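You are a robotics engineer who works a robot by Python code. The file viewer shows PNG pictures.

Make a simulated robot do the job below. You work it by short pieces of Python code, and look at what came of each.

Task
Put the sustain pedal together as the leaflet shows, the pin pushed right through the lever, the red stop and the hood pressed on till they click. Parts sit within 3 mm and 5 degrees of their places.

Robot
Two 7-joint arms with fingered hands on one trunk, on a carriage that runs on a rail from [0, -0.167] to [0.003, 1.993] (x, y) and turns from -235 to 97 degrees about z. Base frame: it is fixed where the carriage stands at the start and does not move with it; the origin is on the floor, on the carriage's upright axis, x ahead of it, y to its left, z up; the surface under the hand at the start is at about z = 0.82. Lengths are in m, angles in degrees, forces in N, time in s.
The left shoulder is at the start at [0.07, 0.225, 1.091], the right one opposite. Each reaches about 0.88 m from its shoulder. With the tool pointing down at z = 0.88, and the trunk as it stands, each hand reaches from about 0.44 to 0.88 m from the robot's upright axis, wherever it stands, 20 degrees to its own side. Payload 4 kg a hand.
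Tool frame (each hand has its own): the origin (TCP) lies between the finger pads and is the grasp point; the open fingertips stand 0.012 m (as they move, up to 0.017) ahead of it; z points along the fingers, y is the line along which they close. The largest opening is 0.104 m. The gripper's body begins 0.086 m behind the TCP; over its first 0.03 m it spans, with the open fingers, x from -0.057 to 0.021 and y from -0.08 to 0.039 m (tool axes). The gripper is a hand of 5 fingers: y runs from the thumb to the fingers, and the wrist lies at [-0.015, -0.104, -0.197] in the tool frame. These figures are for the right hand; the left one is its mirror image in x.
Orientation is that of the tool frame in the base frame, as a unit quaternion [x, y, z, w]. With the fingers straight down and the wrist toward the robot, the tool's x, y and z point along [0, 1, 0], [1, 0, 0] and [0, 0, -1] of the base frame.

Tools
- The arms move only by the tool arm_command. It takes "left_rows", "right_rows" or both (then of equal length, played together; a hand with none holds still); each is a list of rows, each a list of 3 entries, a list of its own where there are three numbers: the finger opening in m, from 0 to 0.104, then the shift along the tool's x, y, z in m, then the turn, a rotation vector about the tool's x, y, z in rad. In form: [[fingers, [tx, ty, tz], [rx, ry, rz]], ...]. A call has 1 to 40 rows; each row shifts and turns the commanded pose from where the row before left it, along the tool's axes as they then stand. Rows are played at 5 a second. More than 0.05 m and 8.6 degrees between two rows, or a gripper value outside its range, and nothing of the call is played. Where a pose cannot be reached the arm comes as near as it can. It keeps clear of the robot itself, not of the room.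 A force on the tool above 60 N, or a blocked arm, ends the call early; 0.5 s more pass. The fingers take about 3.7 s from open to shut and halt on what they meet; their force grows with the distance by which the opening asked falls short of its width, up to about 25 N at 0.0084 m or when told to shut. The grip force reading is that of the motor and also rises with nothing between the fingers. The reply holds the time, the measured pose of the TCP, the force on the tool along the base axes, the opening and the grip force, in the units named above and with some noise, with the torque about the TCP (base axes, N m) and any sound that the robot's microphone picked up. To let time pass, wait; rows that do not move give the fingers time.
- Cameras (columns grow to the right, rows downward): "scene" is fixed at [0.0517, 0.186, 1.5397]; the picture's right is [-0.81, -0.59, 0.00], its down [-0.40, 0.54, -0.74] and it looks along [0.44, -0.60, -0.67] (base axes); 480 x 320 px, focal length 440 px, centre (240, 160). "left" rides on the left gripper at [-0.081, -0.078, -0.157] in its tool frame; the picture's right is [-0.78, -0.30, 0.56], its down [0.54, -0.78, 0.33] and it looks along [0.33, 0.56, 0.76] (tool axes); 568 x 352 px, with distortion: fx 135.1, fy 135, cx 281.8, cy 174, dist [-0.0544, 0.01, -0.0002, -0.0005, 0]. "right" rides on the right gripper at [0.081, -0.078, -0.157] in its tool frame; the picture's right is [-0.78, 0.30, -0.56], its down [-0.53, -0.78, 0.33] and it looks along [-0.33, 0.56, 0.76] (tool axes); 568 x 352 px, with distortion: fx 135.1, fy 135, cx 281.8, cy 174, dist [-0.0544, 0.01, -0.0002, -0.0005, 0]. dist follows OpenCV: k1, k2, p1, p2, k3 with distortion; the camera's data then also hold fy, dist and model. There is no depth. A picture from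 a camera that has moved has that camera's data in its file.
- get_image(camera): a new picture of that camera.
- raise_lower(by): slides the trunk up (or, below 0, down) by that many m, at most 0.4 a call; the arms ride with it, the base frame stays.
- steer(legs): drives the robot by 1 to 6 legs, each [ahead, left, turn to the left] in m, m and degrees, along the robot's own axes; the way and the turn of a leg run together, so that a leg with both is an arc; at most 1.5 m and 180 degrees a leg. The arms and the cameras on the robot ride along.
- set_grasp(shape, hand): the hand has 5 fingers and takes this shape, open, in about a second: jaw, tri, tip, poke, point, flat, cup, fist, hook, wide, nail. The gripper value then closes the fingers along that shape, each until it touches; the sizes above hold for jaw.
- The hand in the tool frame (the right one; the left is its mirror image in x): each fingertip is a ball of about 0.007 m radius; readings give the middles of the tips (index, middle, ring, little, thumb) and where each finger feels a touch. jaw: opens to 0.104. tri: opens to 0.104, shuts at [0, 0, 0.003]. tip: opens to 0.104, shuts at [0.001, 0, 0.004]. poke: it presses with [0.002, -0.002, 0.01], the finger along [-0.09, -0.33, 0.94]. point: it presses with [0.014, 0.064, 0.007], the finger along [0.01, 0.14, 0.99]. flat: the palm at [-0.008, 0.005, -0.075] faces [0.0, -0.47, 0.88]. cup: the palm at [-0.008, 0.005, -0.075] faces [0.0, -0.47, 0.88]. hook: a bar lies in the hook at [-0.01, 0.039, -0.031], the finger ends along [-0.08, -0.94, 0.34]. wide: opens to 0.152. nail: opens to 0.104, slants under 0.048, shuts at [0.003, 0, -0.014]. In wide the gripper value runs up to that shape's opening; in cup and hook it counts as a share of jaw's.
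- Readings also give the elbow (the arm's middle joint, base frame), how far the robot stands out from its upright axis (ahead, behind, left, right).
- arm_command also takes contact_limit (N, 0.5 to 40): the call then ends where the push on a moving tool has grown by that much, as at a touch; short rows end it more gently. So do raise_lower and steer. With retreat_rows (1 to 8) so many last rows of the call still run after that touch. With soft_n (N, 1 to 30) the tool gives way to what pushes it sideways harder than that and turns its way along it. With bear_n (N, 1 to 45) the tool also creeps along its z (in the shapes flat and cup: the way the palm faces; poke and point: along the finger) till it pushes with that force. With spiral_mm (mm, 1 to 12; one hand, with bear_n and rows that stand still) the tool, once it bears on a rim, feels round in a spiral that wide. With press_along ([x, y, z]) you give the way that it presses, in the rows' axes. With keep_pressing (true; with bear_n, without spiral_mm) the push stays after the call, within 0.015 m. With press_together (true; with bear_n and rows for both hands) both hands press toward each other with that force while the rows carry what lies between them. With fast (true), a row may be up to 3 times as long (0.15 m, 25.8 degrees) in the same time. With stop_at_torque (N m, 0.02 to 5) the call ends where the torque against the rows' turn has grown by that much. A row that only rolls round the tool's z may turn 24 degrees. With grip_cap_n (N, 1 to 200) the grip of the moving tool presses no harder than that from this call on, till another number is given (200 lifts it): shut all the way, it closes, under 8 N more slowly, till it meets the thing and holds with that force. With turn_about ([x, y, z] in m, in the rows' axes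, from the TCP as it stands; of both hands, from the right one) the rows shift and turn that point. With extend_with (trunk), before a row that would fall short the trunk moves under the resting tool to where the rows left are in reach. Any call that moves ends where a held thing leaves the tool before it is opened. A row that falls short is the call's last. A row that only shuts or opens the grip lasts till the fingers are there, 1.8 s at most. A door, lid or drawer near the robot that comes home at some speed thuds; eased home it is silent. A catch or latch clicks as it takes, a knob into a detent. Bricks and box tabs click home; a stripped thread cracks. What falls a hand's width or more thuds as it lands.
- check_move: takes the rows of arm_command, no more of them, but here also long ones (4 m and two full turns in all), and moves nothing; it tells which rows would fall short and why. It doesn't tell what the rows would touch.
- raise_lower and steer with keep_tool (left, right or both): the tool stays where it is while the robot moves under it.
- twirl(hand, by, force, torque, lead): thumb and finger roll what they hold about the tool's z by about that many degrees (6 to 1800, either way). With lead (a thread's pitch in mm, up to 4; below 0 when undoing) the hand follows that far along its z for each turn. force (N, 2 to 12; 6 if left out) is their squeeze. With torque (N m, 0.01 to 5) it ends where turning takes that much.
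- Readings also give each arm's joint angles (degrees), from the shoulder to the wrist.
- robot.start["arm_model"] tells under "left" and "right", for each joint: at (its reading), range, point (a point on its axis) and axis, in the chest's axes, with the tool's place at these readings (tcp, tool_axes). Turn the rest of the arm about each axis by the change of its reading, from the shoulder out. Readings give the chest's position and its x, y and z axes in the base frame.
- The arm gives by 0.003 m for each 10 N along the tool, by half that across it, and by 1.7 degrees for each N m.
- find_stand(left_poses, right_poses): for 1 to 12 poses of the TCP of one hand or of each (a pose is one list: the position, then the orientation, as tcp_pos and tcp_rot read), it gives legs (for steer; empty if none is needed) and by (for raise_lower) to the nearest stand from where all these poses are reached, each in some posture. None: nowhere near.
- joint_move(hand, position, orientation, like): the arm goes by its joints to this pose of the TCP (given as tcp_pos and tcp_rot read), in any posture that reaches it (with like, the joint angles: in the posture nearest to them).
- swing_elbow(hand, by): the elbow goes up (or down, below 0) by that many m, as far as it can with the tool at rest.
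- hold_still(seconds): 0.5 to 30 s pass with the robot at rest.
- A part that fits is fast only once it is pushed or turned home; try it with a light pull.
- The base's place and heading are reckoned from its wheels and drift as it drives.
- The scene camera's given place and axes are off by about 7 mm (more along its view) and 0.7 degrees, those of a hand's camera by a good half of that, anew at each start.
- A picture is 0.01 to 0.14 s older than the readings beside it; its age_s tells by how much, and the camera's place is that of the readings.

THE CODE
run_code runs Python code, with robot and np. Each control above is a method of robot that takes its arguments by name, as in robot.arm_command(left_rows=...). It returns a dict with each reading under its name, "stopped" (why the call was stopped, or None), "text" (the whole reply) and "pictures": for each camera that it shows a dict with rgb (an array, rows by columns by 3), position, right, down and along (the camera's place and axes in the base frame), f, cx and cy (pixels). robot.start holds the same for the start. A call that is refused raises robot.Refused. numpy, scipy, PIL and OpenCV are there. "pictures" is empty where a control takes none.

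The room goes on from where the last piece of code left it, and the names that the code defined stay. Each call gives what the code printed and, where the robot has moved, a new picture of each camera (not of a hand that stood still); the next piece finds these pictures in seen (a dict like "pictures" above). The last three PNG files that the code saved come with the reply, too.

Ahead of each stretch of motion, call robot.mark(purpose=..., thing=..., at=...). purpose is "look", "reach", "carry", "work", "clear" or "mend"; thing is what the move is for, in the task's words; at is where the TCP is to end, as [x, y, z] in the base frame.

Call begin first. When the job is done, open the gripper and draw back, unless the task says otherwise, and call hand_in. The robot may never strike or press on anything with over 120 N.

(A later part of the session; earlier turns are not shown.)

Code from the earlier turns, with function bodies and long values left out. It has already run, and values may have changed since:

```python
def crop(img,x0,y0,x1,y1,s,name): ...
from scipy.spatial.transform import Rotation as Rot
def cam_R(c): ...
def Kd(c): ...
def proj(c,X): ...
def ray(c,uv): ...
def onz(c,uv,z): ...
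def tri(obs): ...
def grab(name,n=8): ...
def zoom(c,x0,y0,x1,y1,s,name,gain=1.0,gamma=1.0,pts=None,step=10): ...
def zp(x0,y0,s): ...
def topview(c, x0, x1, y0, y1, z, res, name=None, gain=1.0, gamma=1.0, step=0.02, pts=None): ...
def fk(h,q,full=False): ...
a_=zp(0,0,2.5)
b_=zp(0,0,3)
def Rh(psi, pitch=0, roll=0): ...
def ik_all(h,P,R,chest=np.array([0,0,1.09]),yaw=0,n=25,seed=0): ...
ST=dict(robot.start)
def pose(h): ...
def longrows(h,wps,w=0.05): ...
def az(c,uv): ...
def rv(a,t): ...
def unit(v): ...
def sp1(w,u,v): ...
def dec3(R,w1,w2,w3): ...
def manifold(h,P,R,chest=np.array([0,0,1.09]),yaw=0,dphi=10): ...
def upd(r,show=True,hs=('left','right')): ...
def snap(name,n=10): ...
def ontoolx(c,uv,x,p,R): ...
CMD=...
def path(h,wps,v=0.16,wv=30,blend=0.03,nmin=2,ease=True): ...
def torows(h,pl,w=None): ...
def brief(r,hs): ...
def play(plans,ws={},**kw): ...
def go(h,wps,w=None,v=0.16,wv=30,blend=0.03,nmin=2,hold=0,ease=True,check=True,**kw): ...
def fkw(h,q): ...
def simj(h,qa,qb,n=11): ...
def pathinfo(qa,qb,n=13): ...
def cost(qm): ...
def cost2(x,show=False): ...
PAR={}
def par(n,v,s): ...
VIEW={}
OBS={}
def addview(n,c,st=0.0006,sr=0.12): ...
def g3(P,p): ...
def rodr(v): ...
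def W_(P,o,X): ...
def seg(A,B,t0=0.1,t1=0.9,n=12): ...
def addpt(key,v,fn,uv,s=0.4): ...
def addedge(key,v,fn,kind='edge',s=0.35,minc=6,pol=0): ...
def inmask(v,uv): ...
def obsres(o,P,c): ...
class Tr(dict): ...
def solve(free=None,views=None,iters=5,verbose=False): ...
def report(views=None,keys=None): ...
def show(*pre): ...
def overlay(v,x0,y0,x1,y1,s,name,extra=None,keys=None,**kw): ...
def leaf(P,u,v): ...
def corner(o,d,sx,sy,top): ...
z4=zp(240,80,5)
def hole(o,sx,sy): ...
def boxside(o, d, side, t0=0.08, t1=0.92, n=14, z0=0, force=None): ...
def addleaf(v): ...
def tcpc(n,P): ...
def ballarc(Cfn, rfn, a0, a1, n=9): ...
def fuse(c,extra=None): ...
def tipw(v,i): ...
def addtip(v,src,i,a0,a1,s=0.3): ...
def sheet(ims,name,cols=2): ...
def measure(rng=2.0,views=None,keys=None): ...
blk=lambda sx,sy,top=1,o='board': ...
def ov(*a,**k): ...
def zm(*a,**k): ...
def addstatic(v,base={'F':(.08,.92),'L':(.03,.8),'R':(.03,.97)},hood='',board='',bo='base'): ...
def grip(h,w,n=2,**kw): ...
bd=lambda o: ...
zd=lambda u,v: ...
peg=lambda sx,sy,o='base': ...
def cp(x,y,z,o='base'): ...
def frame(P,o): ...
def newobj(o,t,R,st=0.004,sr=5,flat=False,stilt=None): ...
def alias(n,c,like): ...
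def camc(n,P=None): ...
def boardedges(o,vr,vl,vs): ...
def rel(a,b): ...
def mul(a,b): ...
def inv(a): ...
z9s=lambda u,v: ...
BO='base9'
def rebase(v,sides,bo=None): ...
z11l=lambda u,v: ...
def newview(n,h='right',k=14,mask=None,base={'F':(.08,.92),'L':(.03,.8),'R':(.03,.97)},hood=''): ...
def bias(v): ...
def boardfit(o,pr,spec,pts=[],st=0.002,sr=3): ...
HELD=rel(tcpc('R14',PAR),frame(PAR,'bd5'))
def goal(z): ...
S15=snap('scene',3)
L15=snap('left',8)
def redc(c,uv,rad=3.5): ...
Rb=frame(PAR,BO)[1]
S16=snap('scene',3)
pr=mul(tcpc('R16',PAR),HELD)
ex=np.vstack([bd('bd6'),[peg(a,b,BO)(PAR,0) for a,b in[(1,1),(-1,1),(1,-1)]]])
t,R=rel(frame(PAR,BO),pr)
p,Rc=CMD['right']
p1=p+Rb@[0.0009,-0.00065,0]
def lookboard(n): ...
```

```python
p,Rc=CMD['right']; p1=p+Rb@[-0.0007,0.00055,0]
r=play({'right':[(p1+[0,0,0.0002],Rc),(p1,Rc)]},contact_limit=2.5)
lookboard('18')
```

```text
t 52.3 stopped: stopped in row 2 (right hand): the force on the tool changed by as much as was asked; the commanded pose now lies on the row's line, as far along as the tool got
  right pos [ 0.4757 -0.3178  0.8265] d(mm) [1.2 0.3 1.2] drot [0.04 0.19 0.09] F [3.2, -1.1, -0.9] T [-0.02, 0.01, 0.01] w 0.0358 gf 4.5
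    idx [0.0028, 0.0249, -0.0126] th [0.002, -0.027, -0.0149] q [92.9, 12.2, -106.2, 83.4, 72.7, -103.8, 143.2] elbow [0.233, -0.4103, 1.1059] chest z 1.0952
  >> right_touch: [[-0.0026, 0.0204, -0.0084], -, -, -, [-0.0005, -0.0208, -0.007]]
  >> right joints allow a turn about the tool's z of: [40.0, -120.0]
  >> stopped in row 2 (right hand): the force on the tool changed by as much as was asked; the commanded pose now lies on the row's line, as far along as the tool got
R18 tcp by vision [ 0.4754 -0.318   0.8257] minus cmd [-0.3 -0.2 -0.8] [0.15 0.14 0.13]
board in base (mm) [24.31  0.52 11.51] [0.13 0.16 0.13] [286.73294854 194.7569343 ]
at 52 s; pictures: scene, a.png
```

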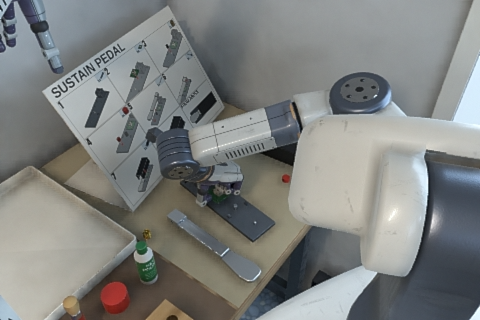

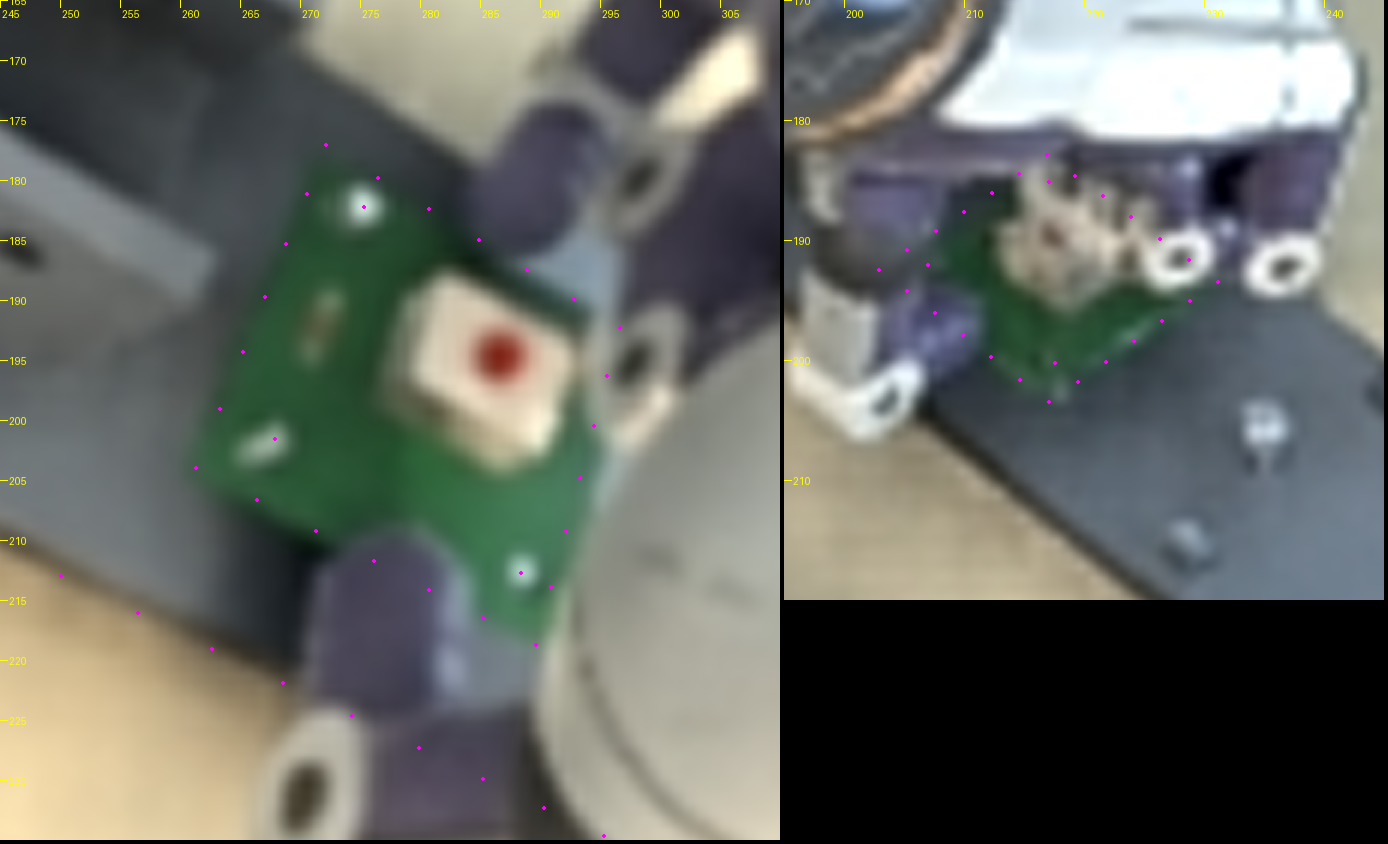

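```python
p,Rc=CMD['right']; p1=p+Rb@[0.0003,-0.0003,0]
r=play({'right':[(p1+[0,0,-z],Rc) for z in np.arange(0.0003,0.0054,0.001)]},contact_limit=5)
lookboard('19')
```

```text
t 53.9 stopped: None
  right pos [ 0.4754 -0.3168  0.8226] d(mm) [-0.6  1.3  1.4] drot [-0.21 -0.01 -0.03] F [-0.2, -0.9, 4.1] T [-0.07, -0.02, 0.04] w 0.0366 gf 5.4
    idx [0.0025, 0.0246, -0.014] th [0.002, -0.027, -0.0149] q [92.4, 12.1, -106.3, 83.2, 72.2, -103.6, 143.4] elbow [0.2357, -0.4101, 1.1027] chest z 1.0952
  >> right_touch: [[0.0005, 0.0208, -0.0082], -, -, -, [-0.0004, -0.0213, -0.0082]]
  >> right joints allow a turn about the tool's z of: [40.0, -120.0]
R19 tcp by vision [ 0.4752 -0.3182  0.8218] minus cmd [-0.8 -0.   0.6] [-0.08 -0.    0.11]
board in base (mm) [24.09  0.31  7.65] [-0.08 -0.02  0.11] [287.83569072 194.92602612]
at 54 s; pictures: scene, right, a.png
```

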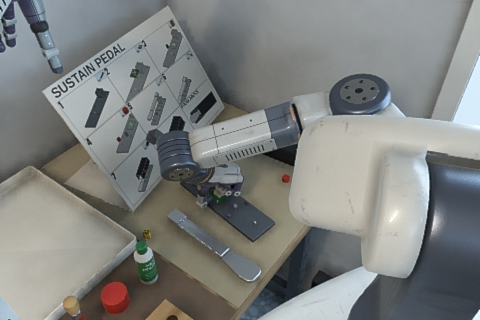

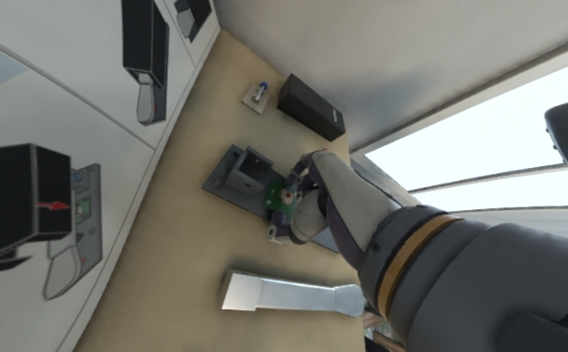

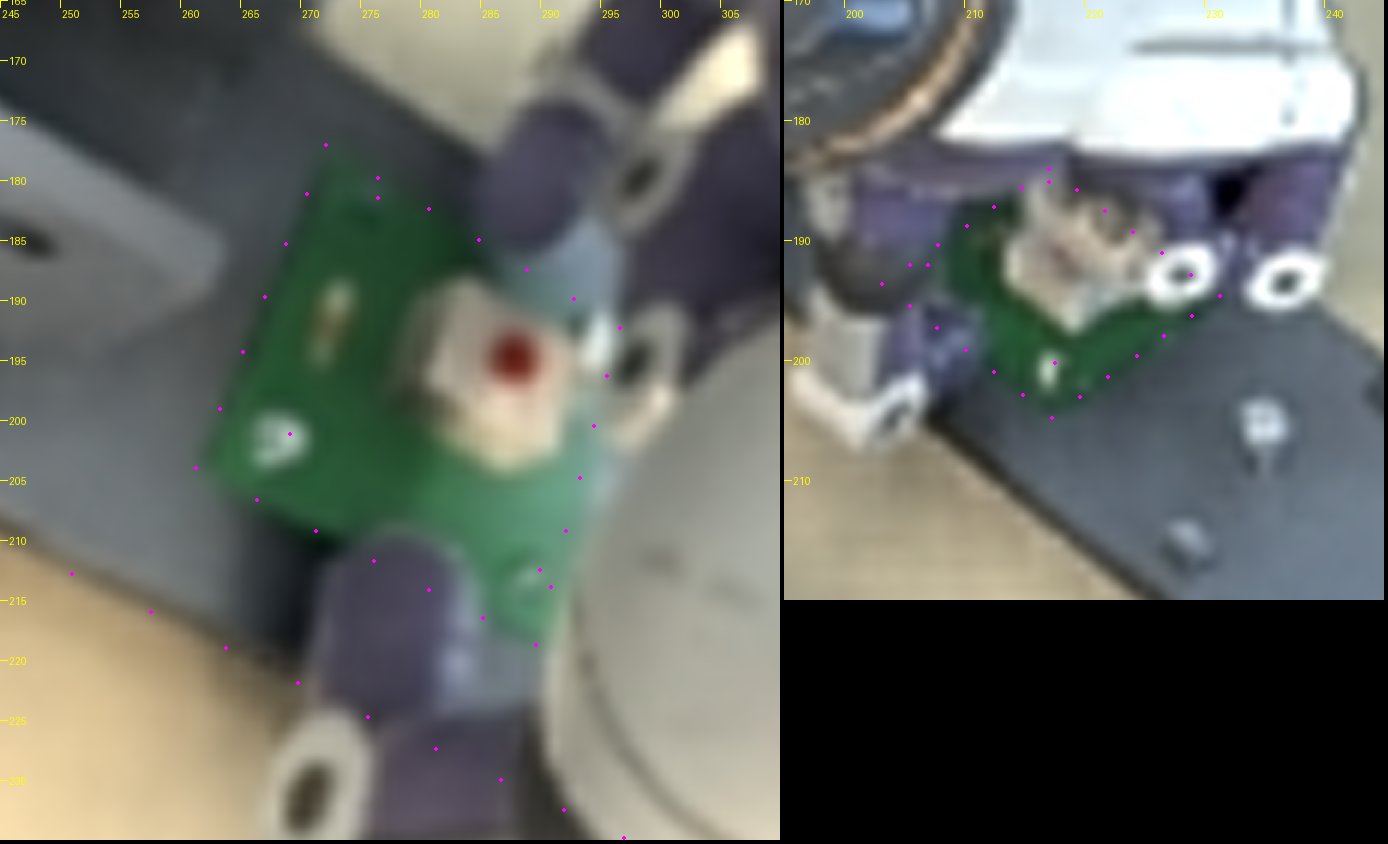

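```python
def greenimg(v): im=VIEW[v]['rgb']; return (im[...,1]-im[...,0])*2
o='bd7'; newobj(o,*frame(PAR,'bd6'),st=0.002,sr=3)
for v,sd in {'R19':{'K':(.1,.9),'L':(.7,.93),'R':(.62,.92)},'S19':{'F':(.25,.92),'L':(.05,.4)}}.items():
    for s_d,(t0,t1) in sd.items():
        addedge(o+s_d+'!',v,boxside(o,'D',s_d[0],t0,t1,6),s=0.3,minc=3)
addpt(o+'btn','R19',lambda P,c:W_(P,'bd7',[P['D.bx'],P['D.by'],P['D.bz']]),redc(VIEW['R19'],(287.8,195)),0.25)
for g in(1.6,1.2): measure(g,keys=[o]); solve(free=[o+'.'],iters=3)
show(o); report(['R19','S19'],[o]); t,R=rel(frame(PAR,BO),frame(PAR,o)); print((t*1000).round(2),np.degrees(Rot.from_matrix(R).as_rotvec()).round(2))
# spring, stop, lever pictures for the next steps
sheet([zm(VIEW['R10'],115,40,155,80,14,gain=1.5,step=5),zm(VIEW['R9'],150,98,180,128,18,gain=1.5,step=5),zm(VIEW['L1'],358,226,386,254,18,gain=1.5,step=5),zm(VIEW['S1'],134,220,160,248,18,gain=1.5,step=5)],'a.png')
```

```text
bd7.x=476.99±0.52  bd7.y=-319.48±0.36  bd7.yaw=-8.20±0.94  bd7.z=7.36±0.57  bd7.roll=-0.48±2.11  bd7.pitch=-0.76±2.13
R19  bd7K![5:-0.15] bd7L![4:0.05] bd7btn(-0.5,0.2)
S19  bd7F![3:0.17] bd7L![2:0.06]
[23.93 -0.46  7.36] [-0.47 -0.76  0.69]
at 54 s; pictures: a.png
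```

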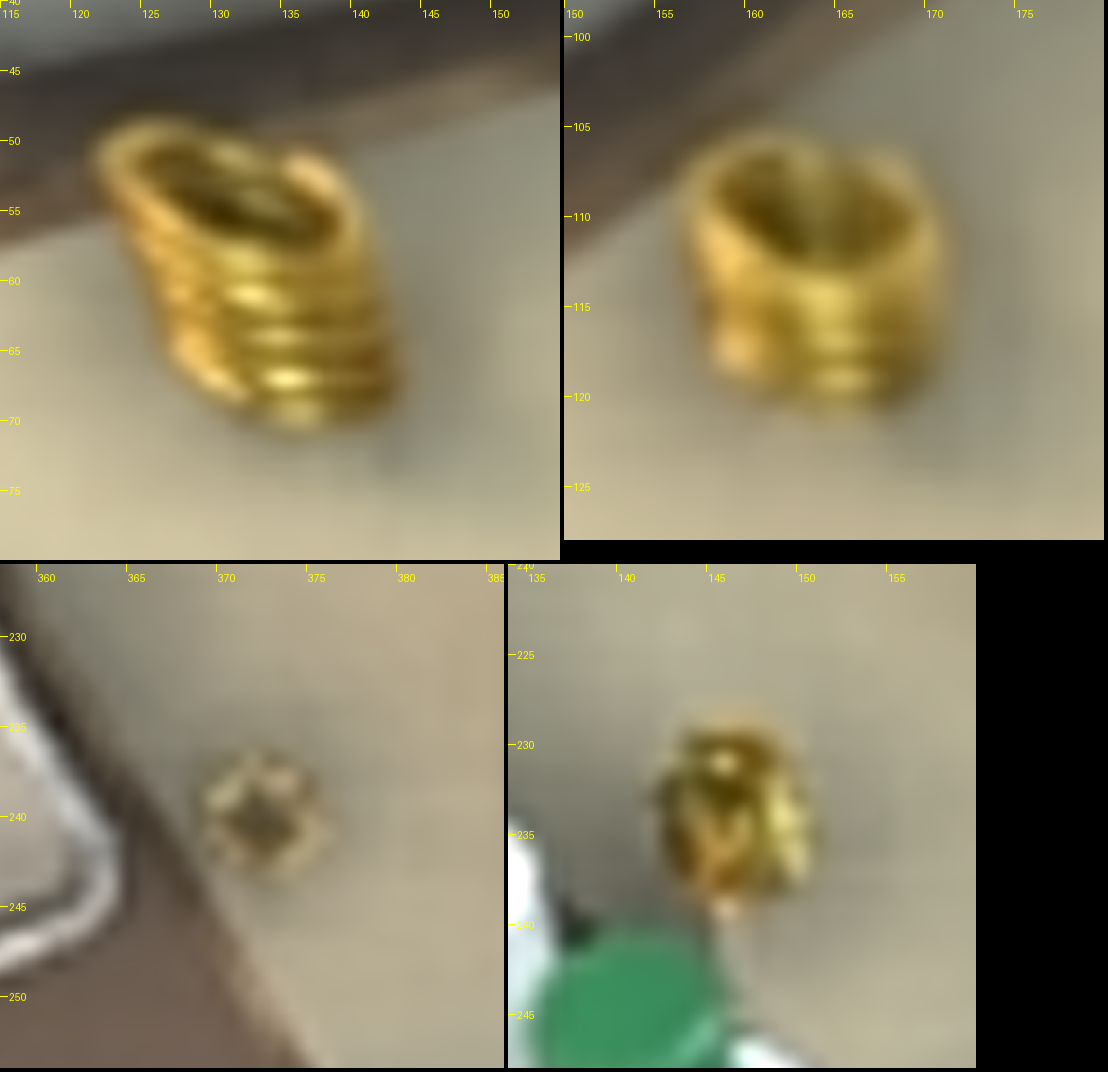

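```python
def circ(o,rk,zk,a0,a1,n=8):
    # arc on an upright round part; angles measured from the direction toward the camera
    def fn(P,c):
        t,R=frame(P,o); cl=R.T@(c['position']-t); a=np.arctan2(cl[1],cl[0])+np.radians(np.linspace(a0,a1,n)); z=P[zk] if zk else 0
        return np.c_[P[rk]*np.cos(a),P[rk]*np.sin(a),np.full(n,z)]@R.T+t
    return fn
def cylside(o,rk,zk,sgn,t0=0.15,t1=0.85,n=4):
    def fn(P,c):
        t,R=frame(P,o); cl=R.T@(c['position']-t); a=np.arctan2(cl[1],cl[0])+sgn*np.arccos(P[rk]/np.hypot(cl[0],cl[1]))
        return seg([P[rk]*np.cos(a),P[rk]*np.sin(a),0],[P[rk]*np.cos(a),P[rk]*np.sin(a),P[zk]],t0,t1,n)@R.T+t
    return fn
def cylobs(o,d,v,img=None,parts='BTLR',s=0.35,minc=4):
    for k,fn in dict(B=circ(o,d+'.r',None,-70,70),T=circ(o,d+'.r',d+'.h',110,250),L=cylside(o,d+'.r',d+'.h',-1),R=cylside(o,d+'.r',d+'.h',1)).items():
        if k in parts:
            addedge(o+k+'!',v,fn,s=s,minc=minc)
            if img: OBS[(v,o+k+'!')]['img']=img(v)
gold=lambda v:VIEW[v]['rgb'][...,2]-0.5*VIEW[v]['rgb'][...,0]
par('Q.r',0.0075,0.002);par('Q.h',0.016,0.005);newobj('spr',np.array([0.52,-0.145,0.82]),np.eye(3),st=0.01,sr=0.01,flat=True)
for v,uv in [('R10',(131.3,53.8)),('R9',(163.7,109.6)),('L1',(372.8,240.1))]: addpt('sprtop',v,lambda P,c:W_(P,'spr',[0,0,P['Q.h']-0.001]),uv,0.6)
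solve(free=['spr.','Q.'],iters=5)
for v in('R10','R9','R7','R5','S1'): cylobs('spr','Q',v,gold,'BLR')
for g in(2,1.3): measure(g,keys=['spr']); solve(free=['spr.','Q.'],iters=3)
show('spr','Q.'); report(['R10','R9','R7','R5','S1','L1'],['spr'])
for z in(0.84,0.85): print('tray rim',[onz(camc('L1'),uv,z).round(3) for uv in[(364.6,242.5),(360,232)]])
print('bottle',tri([(camc('R4'),z4(329,104)),(camc('L1'),a_(911,696)),(camc('S1'),b_(423,737))]))
SPW=frame(PAR,'spr')[0]
robot.mark(purpose='clear',thing='switch board',at=(CMD['right'][0]+[0,0,0.05]).round(4).tolist())
p,Rc=CMD['right']
r=play({'right':[(p+[0,0,0.0004],Rc)]*3},{'right':0.048})
robot.mark(purpose='reach',thing='spring',at=[round(SPW[0],4),round(SPW[1],4),0.8155])
pl=path('right',[(p+[0,0,0.055],Rc),([0.48,-0.29,0.885],Rh(-55)),([SPW[0],SPW[1]-0.005,0.88],Rh(-3)),([SPW[0],SPW[1]-0.002,0.845],Rh(-3))],v=0.10,wv=32,blend=0.018)
ws=[0.048]*5+[0.028]
print(robot.check_move(right_rows=torows('right',pl,ws))['text'],len(pl))
```

```text
spr.x=524.83±0.13  spr.y=-149.94±0.13  spr.yaw=-0.00±0.01
Q.r=7.59±0.08  Q.h=15.21±0.58
R10  sprtop(0.1,-0.0) sprB![8:0.15] sprL![4:-0.09] sprR![4:-0.41]
R9  sprtop(-0.4,-0.0) sprB![6:-0.09] sprL![3:0.16] sprR![4:-0.02]
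R7  sprB![8:0.35] sprL![3:0.20] sprR![4:-0.09]
R5  sprB![7:0.36] sprL![3:-0.02] sprR![4:-0.03]
S1  sprB![7:0.79] sprL![4:-0.28] sprR![1:0.72]
L1  sprtop(-0.5,-0.2)
tray rim [array([ 0.526, -0.125,  0.84 ]), array([ 0.559, -0.13 ,  0.84 ])]
tray rim [array([ 0.526, -0.126,  0.85 ]), array([ 0.558, -0.131,  0.85 ])]
bottle (array([ 0.45263838, -0.08474081,  0.92017969]), [np.float64(2.5), np.float64(2.7), np.float64(0.6)])
t 55.3 stopped: None
  right pos [ 0.4754 -0.3169  0.8227] d(mm) [-0.6  1.2  1.1] drot [ 0.02 -0.03 -0.03] F [0.5, -0.9, 4.0] T [0.06, 0.02, 0.01] w 0.048 gf 0.1
    idx [0.0008, 0.0309, -0.0135] th [0.0011, -0.0317, -0.0145] q [92.4, 12.2, -106.3, 83.3, 72.3, -103.6, 143.3] elbow [0.2361, -0.4131, 1.1035] chest z 1.0952
  >> left_mean force: [0.16, -0.04, 0.29]
  >> right_mean force: [0.15, -1.11, 4.12]
  >> right_touch: [[0.0046, 0.0285, -0.0062], -, -, -, [-0.0014, -0.0273, -0.006]]
  >> right joints allow a turn about the tool's z of: [40.0, -120.0]
every row is in reach
right fingertips at the last pose, as now bent (base frame): [[0.555, -0.151, 0.859], [0.52, -0.16, 0.902], [0.517, -0.175, 0.909], [0.516, -0.187, 0.914], [0.492, -0.148, 0.859]] 22
at 55 s; pictures: scene, right
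```

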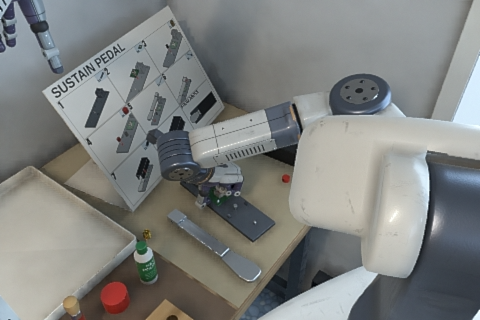

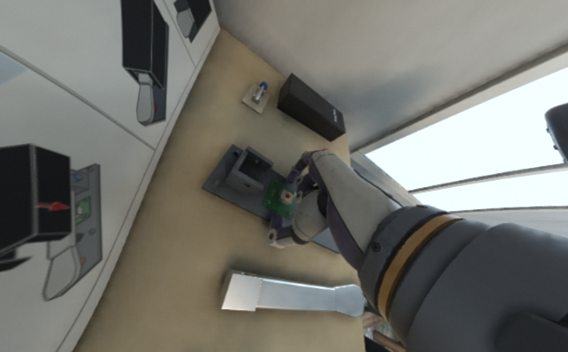

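```python
p,Rc=CMD['right']; RG=Rh(-6,-0.5)
r=go('right',[(p+[0,0,0.055],Rc),([0.48,-0.29,0.885],Rh(-55)),([SPW[0],SPW[1]-0.005,0.878],RG),([SPW[0],SPW[1]-0.002,0.838],RG)],w=[0.048]*5+[0.028],v=0.10,wv=32,blend=0.018)
newview('R20',base={}); alias('S20',snap('scene',4),'S1'); alias('L20',snap('left',10),'L1')
newobj('bdgoal',W_(PAR,BO,[PAR['G.x'],0,0.007]),frame(PAR,BO)[1])
def cylpts(o,d): return np.vstack([W_(PAR,o,np.c_[PAR[d+'.r']*np.cos(a),PAR[d+'.r']*np.sin(a),np.full(12,z)]) for z in(0,PAR[d+'.h']) for a in[np.linspace(0,2*np.pi,13)[:12]]])
sheet([ov('R20',235,160,315,240,9,gain=1.5,step=5,keys=['zz'],extra=cylpts('spr','Q')),ov('S20',185,165,255,225,9,gain=1.8,extra=bd('bdgoal')),ov('L20',400,190,500,270,8,gain=1.8,extra=bd('bdgoal'))],'a.png')
```

```text
t 60.1 stopped: None
  right pos [ 0.5225 -0.1503  0.8367] d(mm) [-2.3  1.6 -1.3] drot [-0.04 -0.34  0.16] F [0.3, 0.0, -0.2] T [0.02, -0.01, 0.0] w 0.0289 gf 0.1
    idx [0.0024, 0.0205, -0.0155] th [0.0019, -0.0219, -0.0157] q [97.3, 10.7, -108.4, 97.4, 57.0, -60.1, 79.7] elbow [0.2373, -0.401, 1.1325] chest z 1.0956
  >> right joints allow a turn about the tool's z of: [110.0, -140.0]
R20 tcp by vision [ 0.5229 -0.1513  0.8378] minus cmd [-1.9  0.6 -0.2] [ 0.05 -0.36  0.14]
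at 60 s; pictures: scene, right, a.png
```

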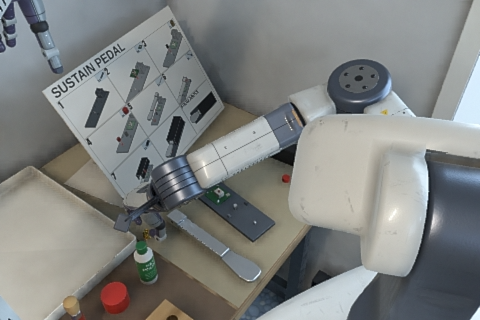

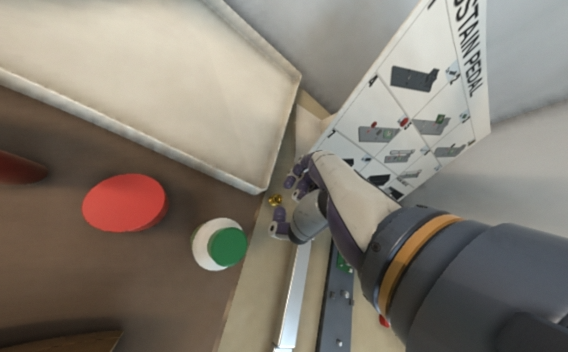

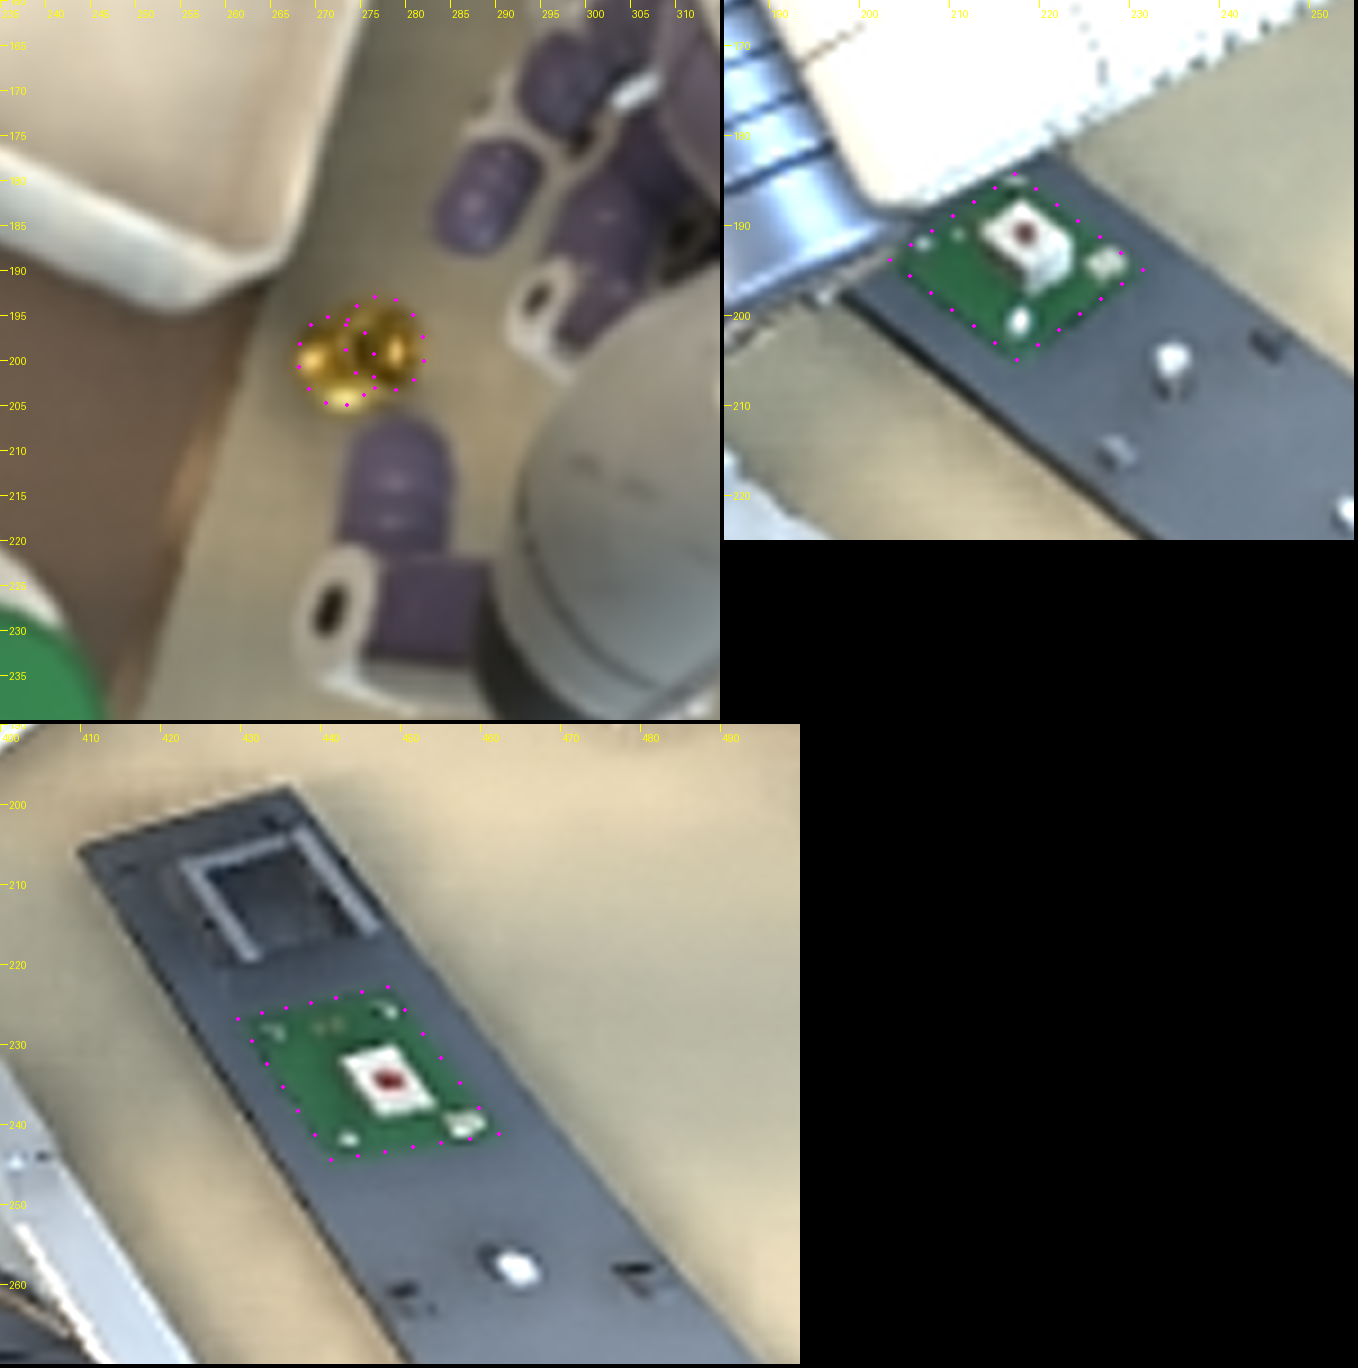

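```python
cylobs('spr','Q','R20',gold,'BTLR',s=0.3); rebase('R20',{'L':(.1,.7)})
for g in(1.6,1.2): measure(g,views=['R20']); solve(free=['spr.','Q.','R20.'],iters=3)
show('spr','Q.'); report(['R20'])
SPW=frame(PAR,'spr')[0]; tg=SPW+[0,0,0.0092]-RG@[0.0025,-0.0003,-0.015]; b=bias('R20'); print(tg,b)
r=go('right',[(tg-b+[0,0,0.016],RG),(tg-b,RG)],v=0.022,blend=0.003,contact_limit=2.5)
if not r['stopped']: r=grip('right',0.0,2,grip_cap_n=6)
newview('R21',base={'L':(.1,.7)}); alias('S21',snap('scene',3),'S1')
sheet([ov('R21',255,165,315,235,12,gain=1.5,step=5,keys=['zz'],extra=cylpts('spr','Q')),ov('S21',120,200,180,260,11,gain=1.6,extra=cylpts('spr','Q'))],'a.png')
```

```text
spr.x=524.83±0.12  spr.y=-149.89±0.11  spr.yaw=-0.00±0.01
Q.r=7.56±0.07  Q.h=14.68±0.39
R20  lu0[16:0.05] lu1[14:-0.10] lv1[25:0.14] lu2[14:-0.14] lv2[22:-0.03] lu3[3:0.84] lv3[27:-0.03] sprB![5:-0.17] sprT![8:0.18] sprL![4:-0.05] sprR![1:0.95] baseL[22:0.04]
[ 0.52473507 -0.15238929  0.81507406] [-1.55362824e-03  1.92050306e-04  7.99740510e-05]
t 62.2 stopped: None
  right pos [ 0.5251 -0.1507  0.8126] d(mm) [-1.2  1.9 -2.4] drot [-0.04 -0.34  0.16] F [0.3, -0.2, -0.6] T [-0.01, 0.02, -0.02] w 0.029 gf 0.1
    idx [0.0024, 0.0205, -0.0155] th [0.0019, -0.0219, -0.0157] q [95.4, 9.9, -110.5, 96.2, 54.4, -58.5, 81.3] elbow [0.241, -0.4012, 1.1196] chest z 1.0947
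  >> right joints allow a turn about the tool's z of: [110.0, -140.0]
t 63.9 stopped: None
  right pos [ 0.5249 -0.1507  0.8127] d(mm) [-1.4  1.9 -2.3] drot [-0.04 -0.34  0.16] F [-0.5, 0.2, 0.0] T [0.03, 0.02, 0.0] w 0.0098 gf 2.7
    idx [0.0038, 0.0114, -0.0128] th [0.0024, -0.0139, -0.0146] q [95.4, 9.9, -110.4, 96.2, 54.5, -58.5, 81.3] elbow [0.241, -0.4012, 1.1196] chest z 1.0948
  >> left_mean force: [-0.15, 0.15, 0.25]
  >> right_mean force: [-0.05, 0.03, 0.21]
  >> right_touch: [[0.0025, 0.0062, -0.0129], -, -, -, [0.0014, -0.0082, -0.0147]]
  >> right joints allow a turn about the tool's z of: [110.0, -140.0]
R21 tcp by vision [ 0.5242 -0.1517  0.814 ] minus cmd [-2.1  0.9 -1. ] [ 0.02 -0.26  0.1 ]
at 64 s; pictures: scene, right, a.png
```

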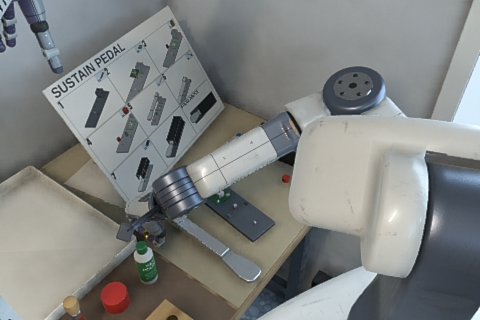

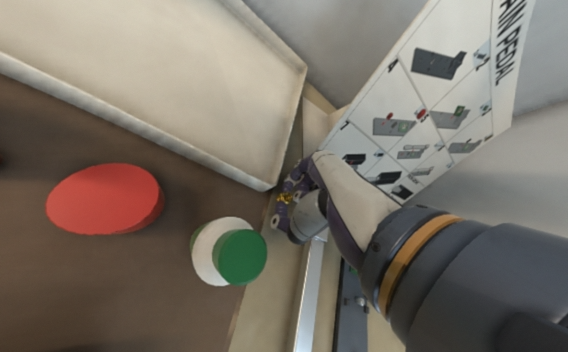

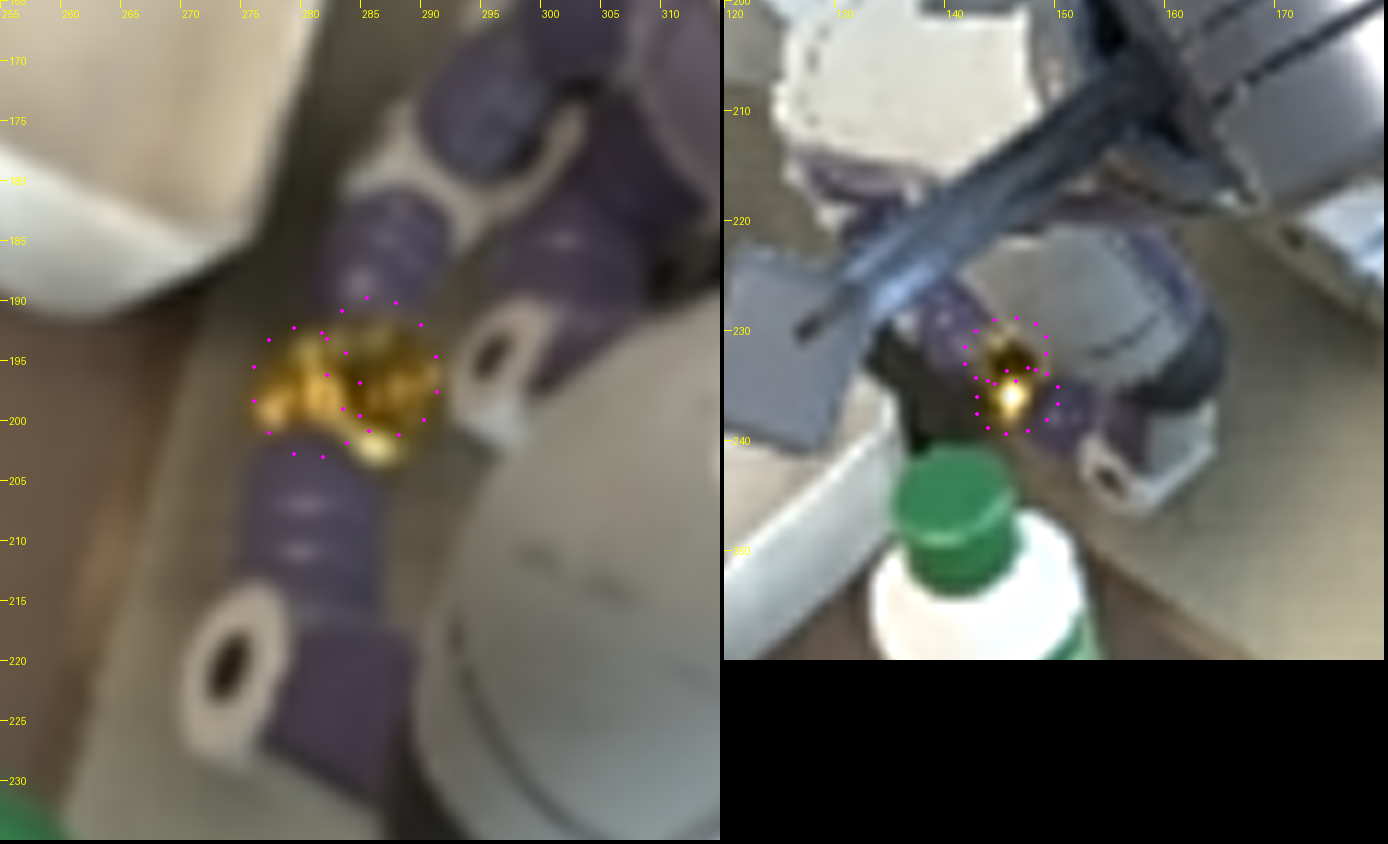

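```python
T=np.array(ST['right_fingertips']); mid=np.array([(T[0,0]+T[4,0])/2-0.0005,(T[0,1]+T[4,1])/2+0.0005,0])
p,R=tcpc('R21',PAR); hb=R.T@(np.r_[(p+R@mid)[:2],PAR['zt']]-p); print('spring bottom in tool',hb)
post=W_(PAR,BO,g3(PAR,'SP.')); RP_=Rh(0,-0.5); tg=post+[0,0,0.005]-RP_@hb
robot.mark(purpose='carry',thing='spring',at=(tg-[0,0,0.017]).round(4).tolist())
p0=CMD['right'][0]
r=go('right',[(p0+[0,0,0.032],RG),(p0+[-0.03,-0.05,0.034],RG),(tg+[0.001,0,0.008],RP_),(tg+[0.001,0,0],RP_)],v=0.07,blend=0.01)
newview('R22',base={'F':(.08,.92),'L':(.03,.97),'R':(.03,.3)}); alias('S22',snap('scene',4),'S1'); alias('L22',snap('left',12),'L1')
p,R=tcpc('R22',PAR); newobj('spr2',p+R@hb,np.eye(3),st=0.002,sr=0.01,stilt=5)
ex=np.vstack([cylpts('spr2','Q'),post])
sheet([ov('R22',255,170,310,225,12,gain=1.5,step=5,keys=['zz'],extra=ex),ov('S22',210,175,260,225,13,gain=1.6,extra=ex),ov('L22',440,235,500,280,13,gain=1.8,extra=ex)],'a.png')
```

```text
spring bottom in tool [ 0.00260615 -0.00077907 -0.00691387]
t 68.1 stopped: None
  right pos [ 0.423  -0.3112  0.8351] d(mm) [-1.6  2.  -2.7] drot [-0.16  0.31  0.08] F [0.5, 0.9, -0.3] T [0.03, 0.04, 0.01] w 0.0099 gf 2.8
    idx [0.0031, 0.012, -0.0131] th [0.0024, -0.0139, -0.0146] q [102.1, 42.8, -115.7, 116.2, 56.6, -48.2, 62.3] elbow [0.0922, -0.5214, 1.1403] chest z 1.0953
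  >> right_touch: [[0.0043, 0.0075, -0.0123], -, -, -, [0.0021, -0.0082, -0.0139]]
  >> right joints allow a turn about the tool's z of: [130.0, -20.0]
R22 tcp by vision [ 0.4222 -0.3113  0.8362] minus cmd [-2.4  1.9 -1.6] [-0.17  0.29 -0.04]
at 68 s; pictures: scene, right, a.png
```

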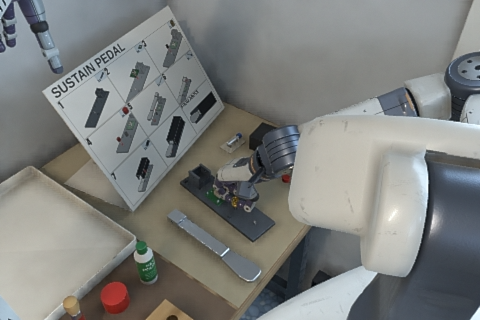

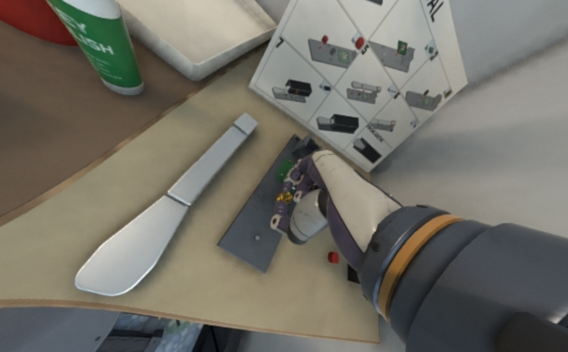

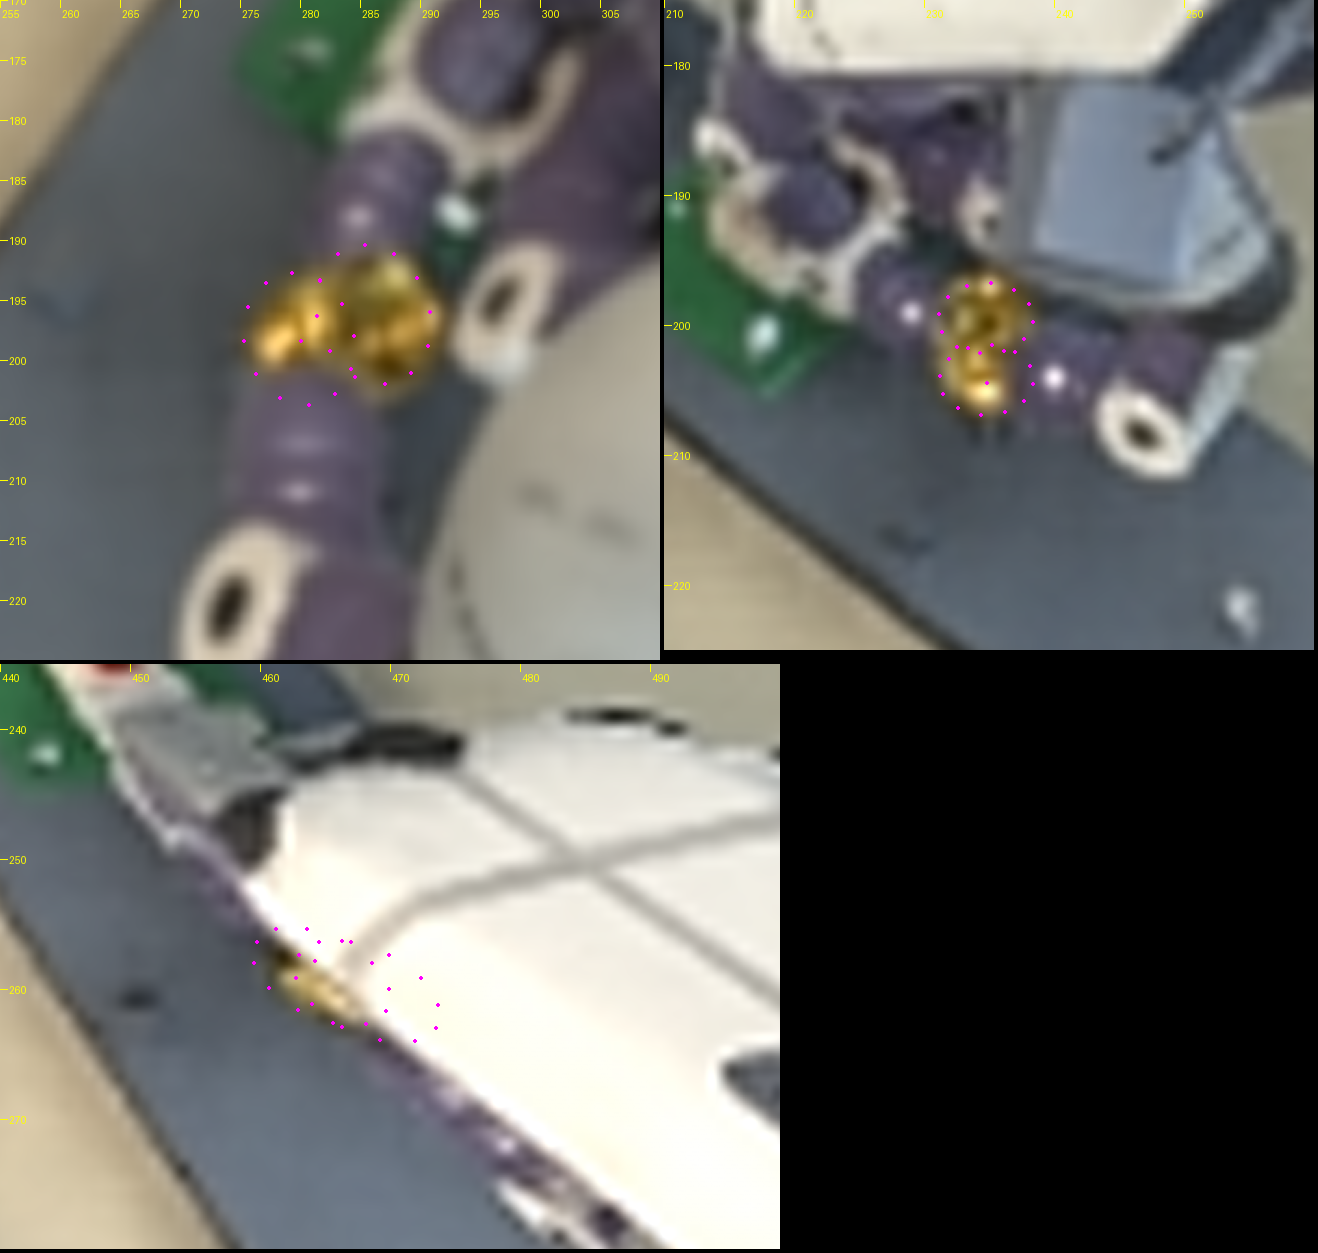

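```python
gold2=lambda v:(VIEW[v]['rgb'][...,1]-VIEW[v]['rgb'][...,2])/(VIEW[v]['rgb'].mean(-1)+20)*100
cylobs('spr2','Q','S22',gold2,'BTLR',s=0.35); cylobs('spr2','Q','R22',gold2,'TR',s=0.35)
addedge('spr2B!','R22',circ('spr2','Q.r',None,-70,15,6),s=0.35); OBS[('R22','spr2B!')]['img']=gold2('R22')
del OBS[('R22','spr2R!')]
addedge('spr2L!','R22',cylside('spr2','Q.r','Q.h',-1),s=0.35); OBS[('R22','spr2L!')]['img']=gold2('R22')
for g in(1.6,1.2): measure(g,keys=['spr2']); solve(free=['spr2.'],iters=3)
show('spr2'); report(['R22','S22'],['spr2','base'])
t,R=frame(PAR,'spr2'); print('bottom - post',((t-post)*1000).round(2),'top',((t+R@[0,0,0.015]-post)*1000).round(2),'by fingertips',((tcpc('R22',PAR)[0]+tcpc('R22',PAR)[1]@hb-post)*1000).round(2))
```

```text
spr2.x=421.22±0.71  spr2.y=-310.10±0.64  spr2.yaw=0.00±0.01  spr2.z=21.00±1.19  spr2.roll=0.41±2.89  spr2.pitch=2.54±3.34
R22  baseF[9:-0.19] baseL[24:0.06] baseR[17:0.02] spr2T![6:-0.22] spr2B![6:0.28] spr2L![4:0.29]
S22  spr2B![6:-0.34] spr2T![8:-0.06] spr2L![4:-0.48] spr2R![1:0.77]
bottom - post [-1.65  0.5   2.17] top [-0.98  0.39 17.15] by fingertips [-1.38  1.93  3.42]
at 68 s; pictures: none, as the robot has not moved
```

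```python
p,Rc=CMD['right']; p1=p+[0.0013,-0.0008,0]
r=play({'right':[(p1+[0,0,-0.0003],Rc)]+[(p1+[0,0,-z],Rc) for z in np.r_[0.001,0.002,0.003,0.004,0.0055,0.0075,0.0095,0.0115,0.013,0.014,0.015,0.0157]]},contact_limit=1.8)
newview('R23',base={'F':(.08,.92),'L':(.03,.97),'R':(.03,.3)}); alias('S23',snap('scene',4),'S1')
p,R=tcpc('R23',PAR); newobj('spr3',W_(PAR,BO,[PAR['SP.x'],0,0.007]),np.eye(3),st=0.002,sr=0.01,stilt=5); print((p+R@hb-frame(PAR,'spr3')[0])*1000)
ex=cylpts('spr3','Q')
sheet([ov('R23',255,170,310,225,12,gain=1.5,step=5,keys=['zz'],extra=ex),ov('S23',210,175,260,225,13,gain=1.6,extra=ex)],'a.png')
```

```text
t 70.2 stopped: stopped in row 8 (right hand): the force on the tool changed by as much as was asked; the commanded pose now lies on the row's line, as far along as the tool got
  right pos [ 0.426  -0.3117  0.8302] d(mm) [0.1 2.3 8.1] drot [-0.24  0.23 -0.08] F [0.1, 0.2, -0.3] T [-0.01, 0.02, 0.0] w 0.0099 gf 3.0
    idx [0.0031, 0.012, -0.0131] th [0.0024, -0.0139, -0.0146] q [101.3, 42.6, -115.6, 115.5, 56.1, -48.0, 62.2] elbow [0.0948, -0.5221, 1.1379] chest z 1.0953
  >> right_touch: [[0.0032, 0.0072, -0.0137], -, -, -, [0.0022, -0.0077, -0.013]]
  >> right joints allow a turn about the tool's z of: [130.0, -20.0]
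  >> stopped in row 8 (right hand): the force on the tool changed by as much as was asked; the commanded pose now lies on the row's line, as far along as the tool got
R23 tcp by vision [ 0.4243 -0.3126  0.8316] minus cmd [-1.7 -0.9  1.4] [-0.18  0.31 -0.1 ]
[ 0.75896782  0.5725924  10.64309753]
at 70 s; pictures: scene, right, a.png
```

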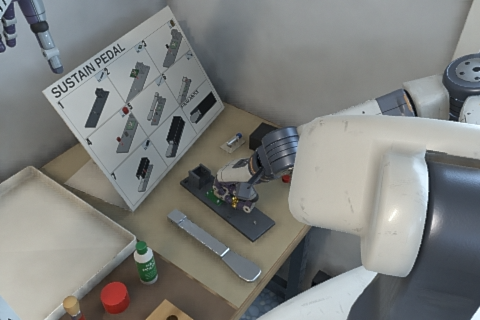

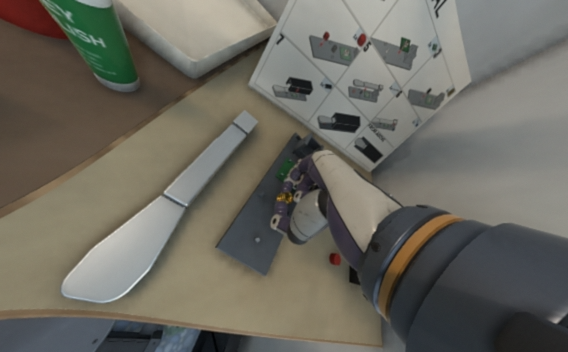

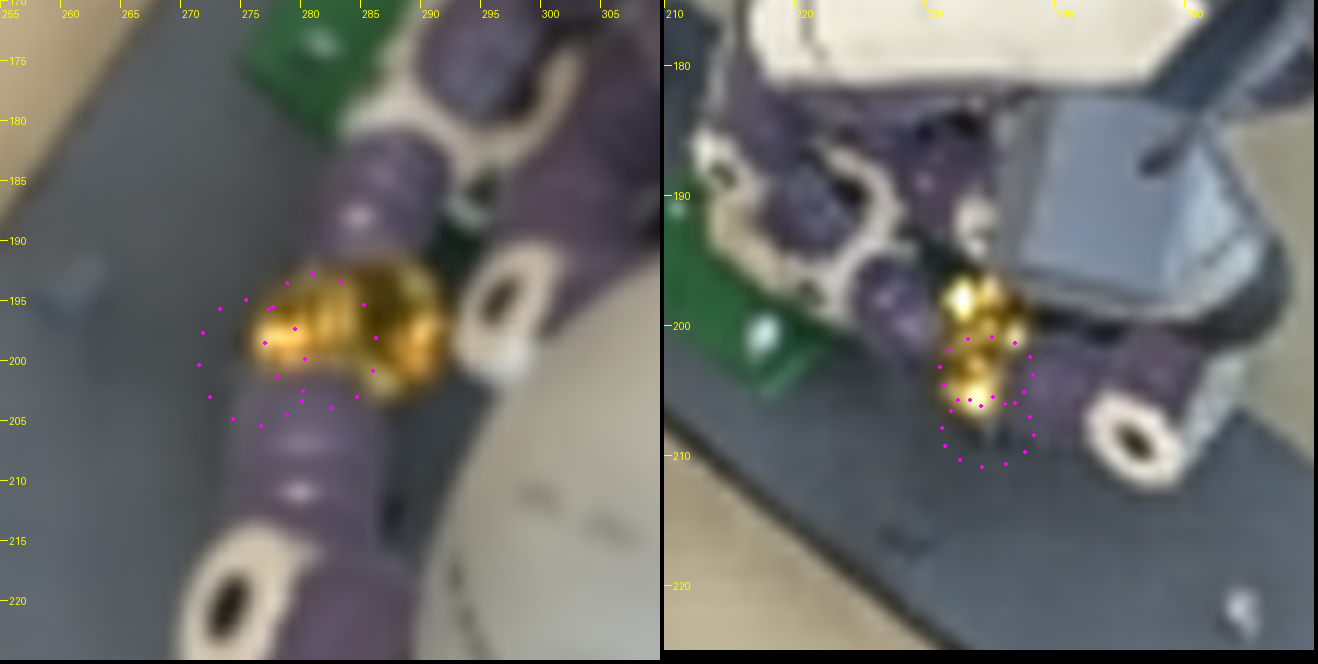

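```python
def sprfit(n):
    o='sp'+n; p,R=tcpc('R'+n,PAR); newobj(o,p+R@hb,np.eye(3),st=0.0015,sr=0.01,stilt=8)
    cylobs(o,'Q','S'+n,gold2,'BTLR',s=0.35); cylobs(o,'Q','R'+n,gold2,'TL',s=0.35)
    addedge(o+'B!','R'+n,circ(o,'Q.r',None,-70,15,6),s=0.35); OBS[('R'+n,o+'B!')]['img']=gold2('R'+n)
    for g in(1.8,1.2): measure(g,keys=[o]); solve(free=[o+'.'],iters=3)
    show(o); report(['R'+n,'S'+n],[o,'base'])
    t,R=frame(PAR,o); print('bottom - post',((t-post)*1000).round(2),'mid',((t+R@[0,0,0.007]-post)*1000).round(2))
    ex=cylpts(o,'Q'); sheet([ov('R'+n,265,182,300,212,18,gain=1.5,step=5,keys=['zz'],extra=ex),ov('S'+n,220,187,250,217,18,gain=1.6,extra=ex,keys=['zz'])],'a.png')
sprfit('23')
```

```text
sp23.x=423.75±0.69  sp23.y=-310.13±0.64  sp23.yaw=-0.00±0.01  sp23.z=17.49±1.09  sp23.roll=0.59±3.07  sp23.pitch=-10.42±3.46
R23  baseF[10:-0.06] baseL[24:0.08] baseR[17:0.06] sp23T![5:-0.33] sp23L![3:0.02] sp23B![2:0.04]
S23  sp23B![8:-0.01] sp23T![8:0.20] sp23L![4:0.18] sp23R![2:1.17]
bottom - post [ 0.89  0.47 -1.34] mid [-0.38  0.4   5.55]
at 70 s; pictures: a.png
```

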